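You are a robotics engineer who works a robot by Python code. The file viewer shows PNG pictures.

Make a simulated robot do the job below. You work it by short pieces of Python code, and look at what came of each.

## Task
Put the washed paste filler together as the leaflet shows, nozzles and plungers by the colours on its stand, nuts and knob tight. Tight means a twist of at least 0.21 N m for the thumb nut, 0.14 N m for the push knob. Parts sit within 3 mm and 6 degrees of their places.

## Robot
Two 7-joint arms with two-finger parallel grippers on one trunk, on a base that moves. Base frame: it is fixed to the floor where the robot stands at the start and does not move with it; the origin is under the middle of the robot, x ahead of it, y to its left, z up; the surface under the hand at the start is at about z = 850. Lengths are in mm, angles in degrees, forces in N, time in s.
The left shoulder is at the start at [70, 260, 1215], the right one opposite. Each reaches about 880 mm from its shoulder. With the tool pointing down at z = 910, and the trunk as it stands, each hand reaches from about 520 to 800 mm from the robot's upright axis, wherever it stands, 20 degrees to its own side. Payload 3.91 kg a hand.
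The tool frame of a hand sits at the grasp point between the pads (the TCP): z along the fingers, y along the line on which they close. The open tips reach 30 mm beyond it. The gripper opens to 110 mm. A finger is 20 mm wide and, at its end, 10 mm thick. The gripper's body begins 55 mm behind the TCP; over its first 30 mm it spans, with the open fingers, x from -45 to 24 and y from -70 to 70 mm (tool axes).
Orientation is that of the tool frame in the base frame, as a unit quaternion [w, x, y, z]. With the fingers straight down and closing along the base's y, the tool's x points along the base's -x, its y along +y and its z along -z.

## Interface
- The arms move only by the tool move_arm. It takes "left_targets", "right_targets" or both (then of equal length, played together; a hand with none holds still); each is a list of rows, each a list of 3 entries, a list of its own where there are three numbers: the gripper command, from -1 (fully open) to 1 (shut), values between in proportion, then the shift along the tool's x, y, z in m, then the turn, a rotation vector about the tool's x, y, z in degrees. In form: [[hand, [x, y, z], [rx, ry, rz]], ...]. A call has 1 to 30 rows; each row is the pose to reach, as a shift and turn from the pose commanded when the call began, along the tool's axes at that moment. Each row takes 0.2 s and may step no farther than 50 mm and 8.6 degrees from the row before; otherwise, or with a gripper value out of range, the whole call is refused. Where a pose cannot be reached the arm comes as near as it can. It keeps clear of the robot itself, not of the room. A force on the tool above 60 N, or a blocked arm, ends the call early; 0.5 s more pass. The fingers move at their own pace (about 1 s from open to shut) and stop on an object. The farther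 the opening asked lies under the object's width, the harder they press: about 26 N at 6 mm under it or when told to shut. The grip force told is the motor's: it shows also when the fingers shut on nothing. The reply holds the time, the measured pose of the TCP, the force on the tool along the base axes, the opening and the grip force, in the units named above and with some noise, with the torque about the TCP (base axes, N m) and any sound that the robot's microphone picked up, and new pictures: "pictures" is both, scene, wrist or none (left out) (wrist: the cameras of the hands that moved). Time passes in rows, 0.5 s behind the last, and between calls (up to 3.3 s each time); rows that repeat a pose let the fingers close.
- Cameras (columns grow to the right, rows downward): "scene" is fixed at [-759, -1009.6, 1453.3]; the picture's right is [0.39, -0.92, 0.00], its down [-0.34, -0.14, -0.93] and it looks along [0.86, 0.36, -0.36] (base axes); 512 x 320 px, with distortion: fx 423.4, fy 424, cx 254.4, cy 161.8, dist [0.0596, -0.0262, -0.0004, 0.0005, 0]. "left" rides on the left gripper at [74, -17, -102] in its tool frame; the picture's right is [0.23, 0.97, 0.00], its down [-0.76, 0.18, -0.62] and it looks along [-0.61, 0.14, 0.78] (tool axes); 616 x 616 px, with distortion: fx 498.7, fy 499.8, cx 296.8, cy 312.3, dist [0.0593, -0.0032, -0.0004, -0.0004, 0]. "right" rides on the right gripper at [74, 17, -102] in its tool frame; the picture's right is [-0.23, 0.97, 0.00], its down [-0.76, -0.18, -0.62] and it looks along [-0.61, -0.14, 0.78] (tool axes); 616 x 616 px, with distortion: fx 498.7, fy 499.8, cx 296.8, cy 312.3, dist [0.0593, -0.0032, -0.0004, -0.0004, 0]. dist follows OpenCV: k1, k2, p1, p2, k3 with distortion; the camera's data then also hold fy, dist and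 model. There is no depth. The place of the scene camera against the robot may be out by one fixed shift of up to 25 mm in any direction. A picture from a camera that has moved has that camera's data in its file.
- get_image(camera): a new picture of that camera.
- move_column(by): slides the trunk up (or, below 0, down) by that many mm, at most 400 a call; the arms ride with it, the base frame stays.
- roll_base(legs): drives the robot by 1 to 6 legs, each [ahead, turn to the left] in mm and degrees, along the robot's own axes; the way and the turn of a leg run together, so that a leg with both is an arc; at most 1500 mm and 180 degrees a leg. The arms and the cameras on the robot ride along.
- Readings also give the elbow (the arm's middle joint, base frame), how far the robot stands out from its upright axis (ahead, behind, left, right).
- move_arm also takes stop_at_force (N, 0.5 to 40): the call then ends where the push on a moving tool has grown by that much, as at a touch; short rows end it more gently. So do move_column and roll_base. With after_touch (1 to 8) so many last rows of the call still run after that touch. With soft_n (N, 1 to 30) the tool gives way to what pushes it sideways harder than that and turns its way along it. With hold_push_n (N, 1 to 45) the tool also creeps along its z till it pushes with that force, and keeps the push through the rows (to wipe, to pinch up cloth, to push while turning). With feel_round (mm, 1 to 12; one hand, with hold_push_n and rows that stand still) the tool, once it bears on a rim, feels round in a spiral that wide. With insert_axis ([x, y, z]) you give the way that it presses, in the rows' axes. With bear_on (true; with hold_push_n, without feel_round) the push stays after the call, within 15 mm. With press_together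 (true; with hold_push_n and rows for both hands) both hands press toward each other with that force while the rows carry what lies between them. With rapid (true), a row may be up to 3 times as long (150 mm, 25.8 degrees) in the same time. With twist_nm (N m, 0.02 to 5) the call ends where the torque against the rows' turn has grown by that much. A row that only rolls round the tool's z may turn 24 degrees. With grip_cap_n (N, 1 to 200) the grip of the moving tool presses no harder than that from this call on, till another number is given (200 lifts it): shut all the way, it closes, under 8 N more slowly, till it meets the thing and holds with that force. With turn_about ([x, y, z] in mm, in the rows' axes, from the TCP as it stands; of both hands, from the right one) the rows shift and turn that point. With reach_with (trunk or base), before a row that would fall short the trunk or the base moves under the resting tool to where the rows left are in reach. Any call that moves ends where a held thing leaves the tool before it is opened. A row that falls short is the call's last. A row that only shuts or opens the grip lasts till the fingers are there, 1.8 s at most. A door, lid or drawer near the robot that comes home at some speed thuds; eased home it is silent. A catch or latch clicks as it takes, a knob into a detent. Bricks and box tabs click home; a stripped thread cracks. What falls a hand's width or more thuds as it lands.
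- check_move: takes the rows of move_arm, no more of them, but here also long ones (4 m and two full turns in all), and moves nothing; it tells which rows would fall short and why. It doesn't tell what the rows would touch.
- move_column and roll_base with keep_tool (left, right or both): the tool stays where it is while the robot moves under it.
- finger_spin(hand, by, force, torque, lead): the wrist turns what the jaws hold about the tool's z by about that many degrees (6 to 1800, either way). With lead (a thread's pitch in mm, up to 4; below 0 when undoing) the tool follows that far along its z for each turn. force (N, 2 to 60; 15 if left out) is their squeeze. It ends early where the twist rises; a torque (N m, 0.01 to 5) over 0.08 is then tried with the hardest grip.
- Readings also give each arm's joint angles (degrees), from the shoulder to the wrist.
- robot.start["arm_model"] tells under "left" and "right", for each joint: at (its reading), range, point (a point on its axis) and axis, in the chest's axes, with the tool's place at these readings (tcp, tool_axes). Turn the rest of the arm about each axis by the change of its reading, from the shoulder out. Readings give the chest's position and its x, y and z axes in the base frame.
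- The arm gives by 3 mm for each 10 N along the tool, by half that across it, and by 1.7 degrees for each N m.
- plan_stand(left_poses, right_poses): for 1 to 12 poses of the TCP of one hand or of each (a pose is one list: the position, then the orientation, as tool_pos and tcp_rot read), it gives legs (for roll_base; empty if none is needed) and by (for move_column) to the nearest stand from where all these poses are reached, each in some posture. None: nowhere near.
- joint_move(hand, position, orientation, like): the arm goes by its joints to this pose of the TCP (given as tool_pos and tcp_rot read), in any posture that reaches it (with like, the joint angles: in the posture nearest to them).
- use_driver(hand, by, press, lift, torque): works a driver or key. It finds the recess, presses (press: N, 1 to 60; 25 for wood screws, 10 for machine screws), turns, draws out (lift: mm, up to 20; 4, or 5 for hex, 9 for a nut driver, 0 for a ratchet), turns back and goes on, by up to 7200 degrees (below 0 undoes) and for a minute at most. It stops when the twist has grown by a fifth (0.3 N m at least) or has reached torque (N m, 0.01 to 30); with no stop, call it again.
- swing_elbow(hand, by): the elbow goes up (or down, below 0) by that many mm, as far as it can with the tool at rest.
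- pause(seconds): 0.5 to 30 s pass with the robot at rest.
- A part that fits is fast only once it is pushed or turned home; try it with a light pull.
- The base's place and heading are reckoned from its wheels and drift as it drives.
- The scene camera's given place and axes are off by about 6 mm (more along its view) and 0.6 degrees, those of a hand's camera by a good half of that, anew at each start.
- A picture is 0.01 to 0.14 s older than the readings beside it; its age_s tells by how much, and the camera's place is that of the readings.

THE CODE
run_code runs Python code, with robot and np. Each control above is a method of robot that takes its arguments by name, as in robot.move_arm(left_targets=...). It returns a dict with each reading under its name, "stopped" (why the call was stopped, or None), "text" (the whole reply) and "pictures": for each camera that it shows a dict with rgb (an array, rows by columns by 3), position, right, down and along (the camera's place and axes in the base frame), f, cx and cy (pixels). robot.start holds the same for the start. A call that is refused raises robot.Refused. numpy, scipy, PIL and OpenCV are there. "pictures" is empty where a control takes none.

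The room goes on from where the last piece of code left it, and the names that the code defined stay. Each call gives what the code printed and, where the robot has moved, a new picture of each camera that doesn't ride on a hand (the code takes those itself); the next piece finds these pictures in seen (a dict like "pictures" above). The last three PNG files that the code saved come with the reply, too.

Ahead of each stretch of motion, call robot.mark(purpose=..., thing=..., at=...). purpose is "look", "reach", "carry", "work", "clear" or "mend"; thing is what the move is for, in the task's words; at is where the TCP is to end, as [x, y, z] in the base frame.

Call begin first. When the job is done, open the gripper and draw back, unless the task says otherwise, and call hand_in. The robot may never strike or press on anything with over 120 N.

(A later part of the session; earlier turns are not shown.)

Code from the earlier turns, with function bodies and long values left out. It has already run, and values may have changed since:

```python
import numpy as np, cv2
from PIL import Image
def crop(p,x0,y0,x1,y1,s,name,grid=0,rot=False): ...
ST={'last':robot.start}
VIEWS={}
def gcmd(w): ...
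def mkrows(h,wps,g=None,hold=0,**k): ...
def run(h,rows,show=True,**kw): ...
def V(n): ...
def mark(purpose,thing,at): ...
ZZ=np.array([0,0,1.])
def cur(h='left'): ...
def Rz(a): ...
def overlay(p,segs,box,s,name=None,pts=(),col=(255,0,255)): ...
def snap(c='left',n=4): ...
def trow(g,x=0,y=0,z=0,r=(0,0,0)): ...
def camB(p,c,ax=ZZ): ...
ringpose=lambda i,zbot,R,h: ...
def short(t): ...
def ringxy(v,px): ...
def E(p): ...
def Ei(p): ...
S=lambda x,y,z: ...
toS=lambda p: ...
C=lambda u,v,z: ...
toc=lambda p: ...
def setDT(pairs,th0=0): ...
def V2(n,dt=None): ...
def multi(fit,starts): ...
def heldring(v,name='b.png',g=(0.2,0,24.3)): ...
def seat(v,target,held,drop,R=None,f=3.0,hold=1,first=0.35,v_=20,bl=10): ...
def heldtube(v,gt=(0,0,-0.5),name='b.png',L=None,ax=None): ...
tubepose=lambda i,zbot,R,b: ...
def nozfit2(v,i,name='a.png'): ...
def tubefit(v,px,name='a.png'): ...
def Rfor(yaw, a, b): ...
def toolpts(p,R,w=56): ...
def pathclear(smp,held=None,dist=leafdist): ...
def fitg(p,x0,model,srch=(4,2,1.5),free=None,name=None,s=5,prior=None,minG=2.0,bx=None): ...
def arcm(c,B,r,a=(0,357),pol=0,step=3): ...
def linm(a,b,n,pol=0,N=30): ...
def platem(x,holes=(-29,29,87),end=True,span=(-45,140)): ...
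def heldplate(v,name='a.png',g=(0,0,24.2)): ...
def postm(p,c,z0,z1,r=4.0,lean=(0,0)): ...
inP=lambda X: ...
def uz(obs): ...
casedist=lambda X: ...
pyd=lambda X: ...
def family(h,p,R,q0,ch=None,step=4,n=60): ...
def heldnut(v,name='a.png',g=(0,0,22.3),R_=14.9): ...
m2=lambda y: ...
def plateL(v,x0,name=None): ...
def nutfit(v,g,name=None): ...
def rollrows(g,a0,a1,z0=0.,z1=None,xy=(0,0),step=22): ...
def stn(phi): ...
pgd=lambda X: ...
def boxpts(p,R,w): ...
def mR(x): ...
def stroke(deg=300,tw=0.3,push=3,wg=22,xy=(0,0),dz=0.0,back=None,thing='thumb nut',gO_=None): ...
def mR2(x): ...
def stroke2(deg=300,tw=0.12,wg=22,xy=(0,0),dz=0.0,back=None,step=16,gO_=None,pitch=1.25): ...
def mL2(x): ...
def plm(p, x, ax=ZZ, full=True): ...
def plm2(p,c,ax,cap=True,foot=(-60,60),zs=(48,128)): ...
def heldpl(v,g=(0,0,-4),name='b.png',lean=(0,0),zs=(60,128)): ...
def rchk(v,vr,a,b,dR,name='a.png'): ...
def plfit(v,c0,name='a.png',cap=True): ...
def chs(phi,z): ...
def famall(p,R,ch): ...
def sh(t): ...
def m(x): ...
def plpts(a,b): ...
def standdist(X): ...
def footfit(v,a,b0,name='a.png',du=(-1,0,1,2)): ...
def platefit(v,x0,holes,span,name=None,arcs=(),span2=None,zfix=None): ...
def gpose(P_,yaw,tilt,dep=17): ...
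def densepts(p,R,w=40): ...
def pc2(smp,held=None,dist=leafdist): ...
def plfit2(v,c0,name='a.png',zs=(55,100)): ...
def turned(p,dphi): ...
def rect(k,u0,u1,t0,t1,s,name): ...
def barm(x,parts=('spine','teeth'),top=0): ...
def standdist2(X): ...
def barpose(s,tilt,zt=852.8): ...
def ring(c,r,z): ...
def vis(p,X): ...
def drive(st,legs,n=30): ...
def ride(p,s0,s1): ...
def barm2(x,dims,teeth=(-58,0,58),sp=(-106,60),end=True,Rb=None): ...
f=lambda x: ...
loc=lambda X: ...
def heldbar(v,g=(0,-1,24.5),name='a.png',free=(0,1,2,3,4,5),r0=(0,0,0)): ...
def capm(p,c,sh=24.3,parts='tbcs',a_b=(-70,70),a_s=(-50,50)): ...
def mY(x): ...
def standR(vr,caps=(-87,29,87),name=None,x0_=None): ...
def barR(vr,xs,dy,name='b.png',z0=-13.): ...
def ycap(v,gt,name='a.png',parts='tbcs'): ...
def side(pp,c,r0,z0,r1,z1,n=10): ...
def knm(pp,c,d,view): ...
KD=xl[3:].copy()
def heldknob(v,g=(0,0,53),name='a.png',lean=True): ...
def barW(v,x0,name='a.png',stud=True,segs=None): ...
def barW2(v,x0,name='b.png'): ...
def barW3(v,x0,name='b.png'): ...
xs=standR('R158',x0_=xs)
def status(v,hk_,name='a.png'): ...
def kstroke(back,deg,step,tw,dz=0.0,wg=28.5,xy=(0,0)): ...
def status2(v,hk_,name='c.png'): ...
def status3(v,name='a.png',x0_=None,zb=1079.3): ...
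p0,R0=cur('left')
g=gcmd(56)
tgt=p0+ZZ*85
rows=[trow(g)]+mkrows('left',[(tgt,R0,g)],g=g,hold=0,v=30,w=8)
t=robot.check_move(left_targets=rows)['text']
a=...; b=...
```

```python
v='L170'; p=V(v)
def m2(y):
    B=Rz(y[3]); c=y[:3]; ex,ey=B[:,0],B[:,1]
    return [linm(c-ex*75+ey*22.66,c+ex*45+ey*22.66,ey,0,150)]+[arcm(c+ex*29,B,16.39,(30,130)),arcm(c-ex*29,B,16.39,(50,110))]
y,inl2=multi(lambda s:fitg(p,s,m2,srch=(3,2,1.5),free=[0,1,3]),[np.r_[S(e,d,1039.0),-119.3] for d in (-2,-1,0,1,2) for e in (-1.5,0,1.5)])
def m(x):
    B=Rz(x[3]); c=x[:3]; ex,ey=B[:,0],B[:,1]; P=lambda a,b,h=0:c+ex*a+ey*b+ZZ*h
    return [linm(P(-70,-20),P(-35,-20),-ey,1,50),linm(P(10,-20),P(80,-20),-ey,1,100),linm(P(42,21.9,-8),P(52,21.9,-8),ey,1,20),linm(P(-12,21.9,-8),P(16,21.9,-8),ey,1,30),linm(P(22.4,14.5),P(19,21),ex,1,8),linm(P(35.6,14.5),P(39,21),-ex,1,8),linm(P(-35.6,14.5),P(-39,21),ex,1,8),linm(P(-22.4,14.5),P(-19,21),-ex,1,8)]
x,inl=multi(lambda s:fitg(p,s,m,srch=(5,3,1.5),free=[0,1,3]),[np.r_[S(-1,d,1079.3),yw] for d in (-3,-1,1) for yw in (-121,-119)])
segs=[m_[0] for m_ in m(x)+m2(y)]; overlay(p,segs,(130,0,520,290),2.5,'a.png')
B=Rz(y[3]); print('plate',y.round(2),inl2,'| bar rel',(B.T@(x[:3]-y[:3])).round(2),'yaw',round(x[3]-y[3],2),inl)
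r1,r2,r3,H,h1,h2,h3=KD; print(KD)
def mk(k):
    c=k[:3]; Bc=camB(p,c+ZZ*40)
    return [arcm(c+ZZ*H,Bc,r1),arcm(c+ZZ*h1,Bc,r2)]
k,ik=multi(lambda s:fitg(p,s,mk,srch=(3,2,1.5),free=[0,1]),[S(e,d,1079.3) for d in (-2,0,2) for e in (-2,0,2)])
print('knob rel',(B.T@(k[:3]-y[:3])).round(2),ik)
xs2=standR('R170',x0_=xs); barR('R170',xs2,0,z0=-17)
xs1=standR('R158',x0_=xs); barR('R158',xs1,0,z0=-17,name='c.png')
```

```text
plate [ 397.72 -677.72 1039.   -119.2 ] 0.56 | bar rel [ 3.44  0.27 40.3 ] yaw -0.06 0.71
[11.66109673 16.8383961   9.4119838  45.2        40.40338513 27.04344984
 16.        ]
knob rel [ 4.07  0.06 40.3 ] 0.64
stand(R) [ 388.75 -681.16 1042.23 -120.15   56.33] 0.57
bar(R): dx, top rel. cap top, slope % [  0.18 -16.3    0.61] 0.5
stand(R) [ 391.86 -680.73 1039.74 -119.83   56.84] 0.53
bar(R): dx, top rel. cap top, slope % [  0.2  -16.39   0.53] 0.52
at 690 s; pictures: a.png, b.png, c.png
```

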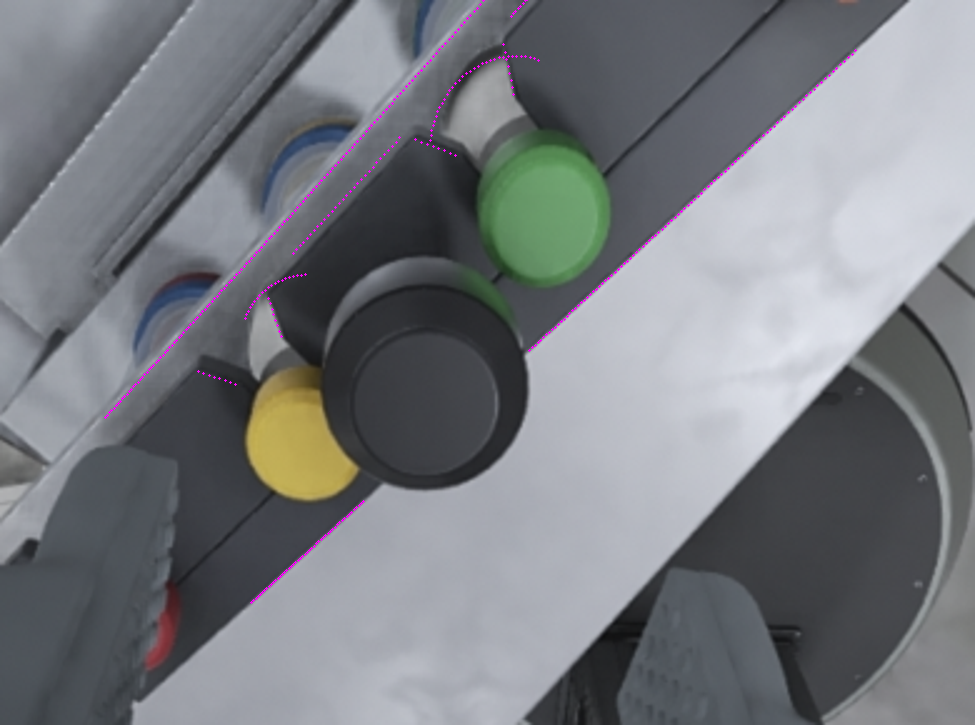

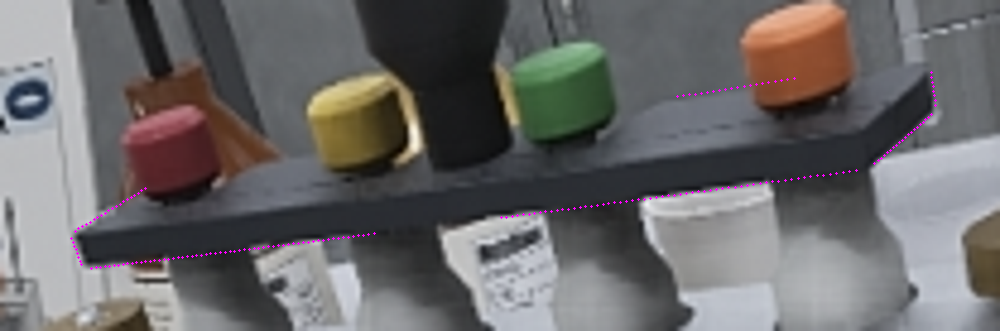

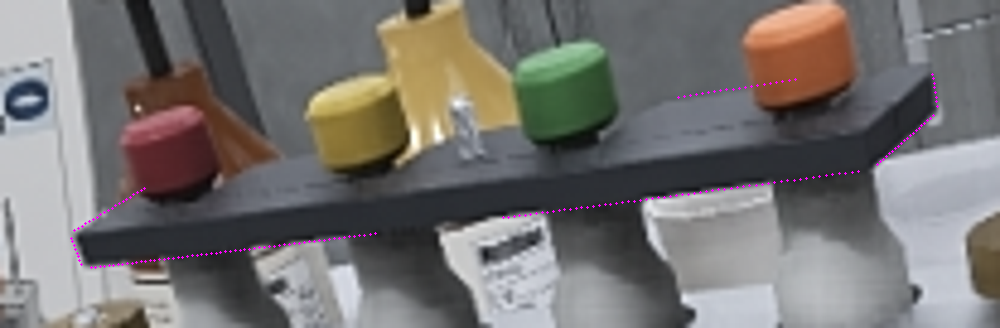

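```python
def m3(y):
    B=Rz(y[3]); c=y[:3]; ex,ey=B[:,0],B[:,1]
    return [linm(c-ex*75+ey*22.66,c+ex*45+ey*22.66,ey,0,150)]+[arcm(c+ex*29,B,16.39,(65,125),step=4),arcm(c-ex*29,B,16.39,(80,120),step=4)]
for e in (-3,-1.5,0,1.5):
    y3,i3=fitg(p,np.r_[S(e,0,1039.0),-119.3],m3,srch=(2,1.5),free=[0,1,3]); print(e,toS(y3[:3]).round(2),y3[3].round(2),i3)
print('bar',toS(x[:3]).round(2),'knob',toS(k[:3]).round(2))
y3=np.r_[x[0],x[1],1039,x[3]]
def full(y):
    B=Rz(y[3]); c=y[:3]; ex,ey=B[:,0],B[:,1]
    return [linm(c-ex*75+ey*22.66,c+ex*45+ey*22.66,ey,0,150)]+[arcm(c+ex*29,B,16.39,(30,170),step=8),arcm(c-ex*29,B,16.39,(30,170),step=8)]
overlay(p,[m_[0] for m_ in full(y3)],(210,0,370,180),6,'a.png')
q=p['rgb'].astype(float); q=(255*(q/255)**0.6).astype(np.uint8); crop(q,210,0,370,180,6,'b.png')
```

```text
-3 [-3.500e+00 -2.400e-01  1.039e+03] -119.19 0.6
-1.5 [-7.100e-01 -2.300e-01  1.039e+03] -119.16 0.59
0 [ 5.700e-01 -2.100e-01  1.039e+03] -119.16 0.58
1.5 [ 3.130e+00 -2.100e-01  1.039e+03] -119.17 0.59
bar [-3.0000e-02  3.0000e-02  1.0793e+03] knob [ 5.9000e-01 -1.8000e-01  1.0793e+03]
at 690 s; pictures: a.png, b.png
```

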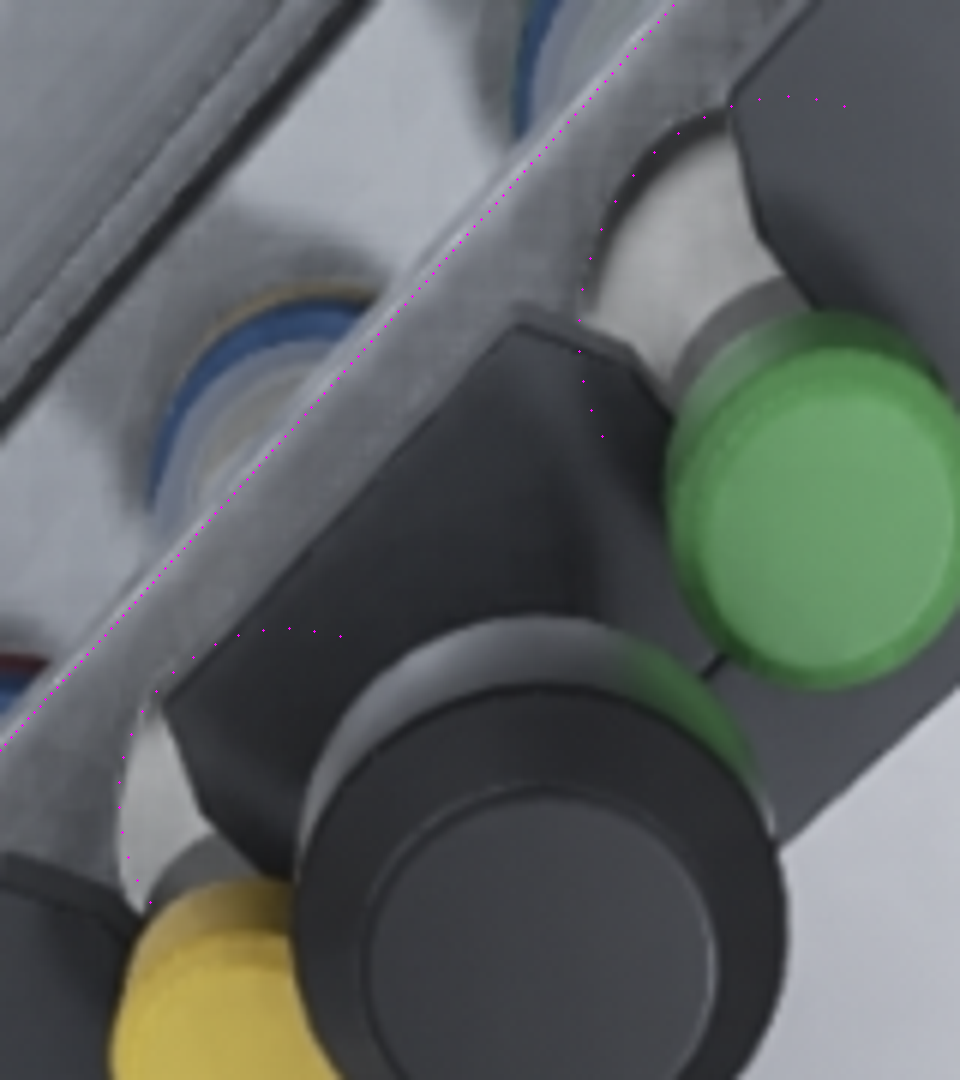

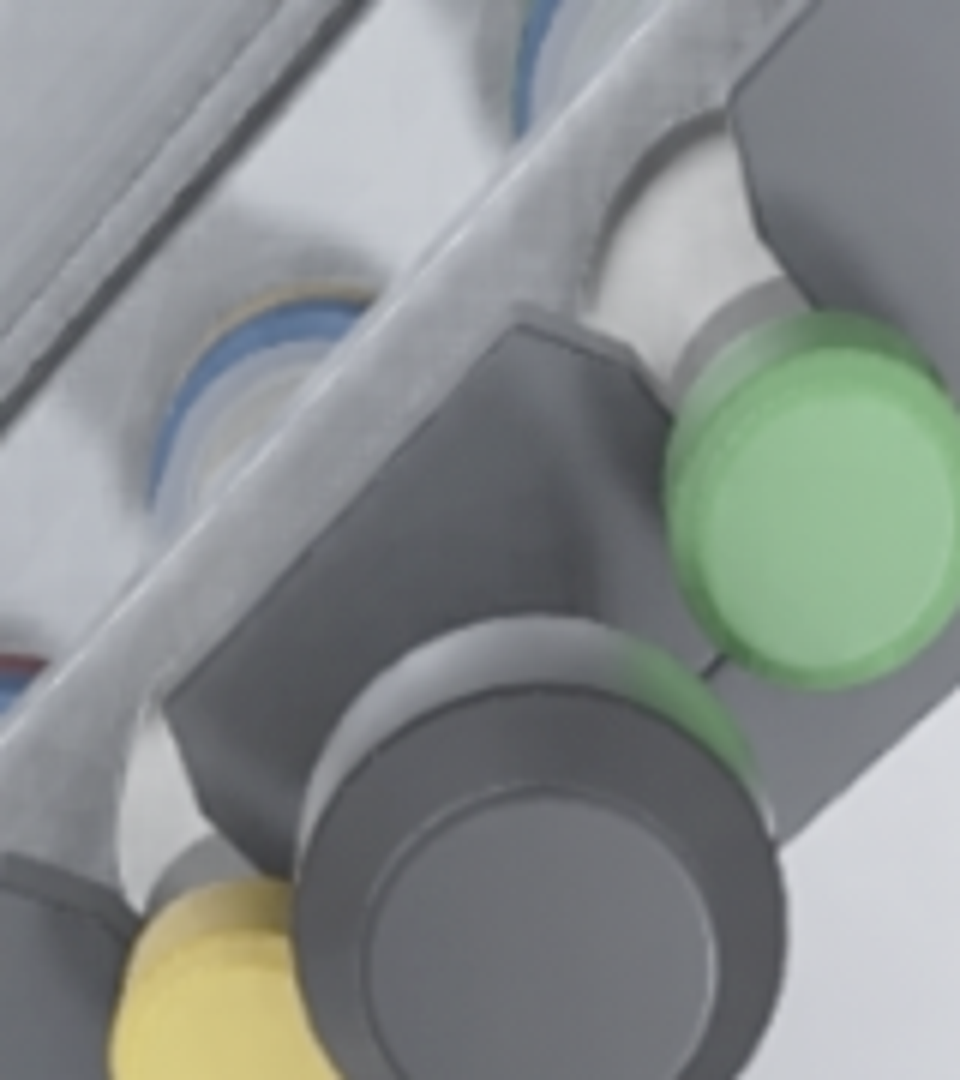

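```python
p0,R0=cur('left')
for tgt in [S(-60,-130,1235),S(-60,-110,1235),S(-40,-100,1230),S(-100,-100,1225)]:
    rows=mkrows('left',[(tgt,R0,-1.0)],hold=0,v=35,w=8)
    t=robot.check_move(left_targets=rows)['text']; print(np.round(tgt),len(rows),sh(t))
    if 'every row' in t: break
if 'every row' in t:
    mark('clear','paste filler',tgt)
    r=run('left',rows)
    b=snap('right'); crop(V(b),150,0,420,270,3.5,'b.png')
    s=robot.get_image(camera='scene')['pictures']['scene']
    A=np.array(Image.fromarray(V('S0')['rgb']).crop((80,60,512,260)).resize((1080,500),Image.BICUBIC))
    B_=np.array(Image.fromarray(s['rgb']).crop((80,60,512,260)).resize((1080,500),Image.BICUBIC))
    Image.fromarray(np.vstack([A,B_])).save('c.png')
```

```text
[ 312. -565. 1235.] 6 ok
t=692.0 stop=None left p=[ 314.8 -562.7 1234.4] ytr=[94.23, 0.22, 0.89] F=[-0.2, 0.2, 0.3] T=[0.0, -0.03, 0.02] w=109.9 g=0.0 q=[121.1, 38.2, -116.9, 138.1, -66.9, 11.5, -4.2] chest z=1428.1
at 692 s; pictures: scene, b.png, c.png
```

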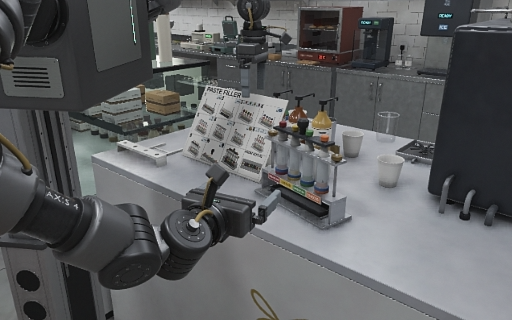

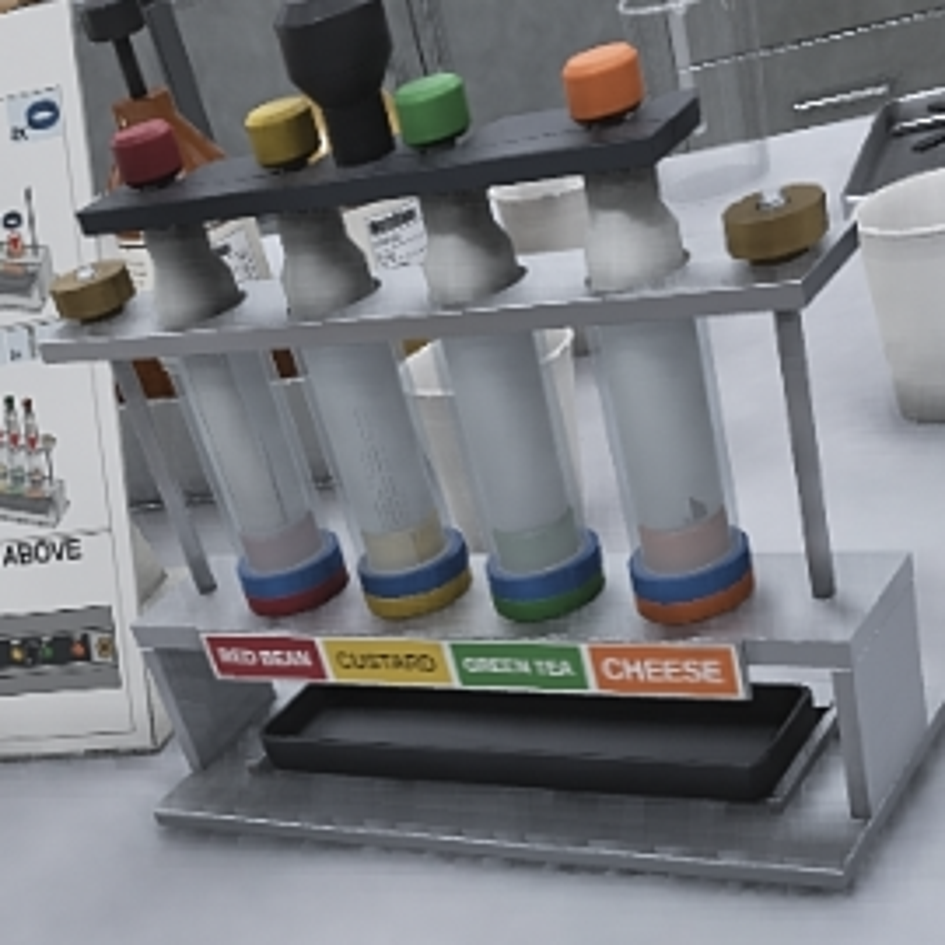

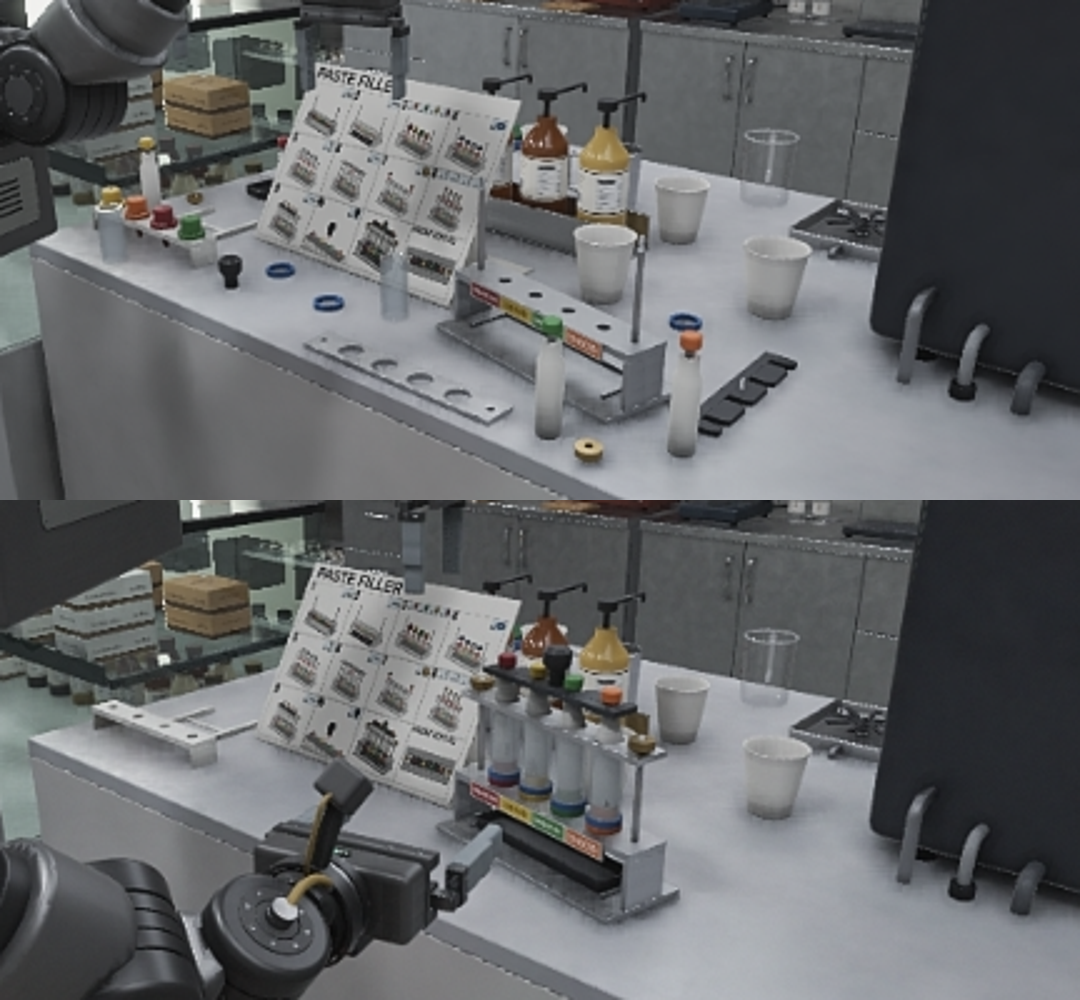

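Request:
hand_in()

```text
Handed in.
```

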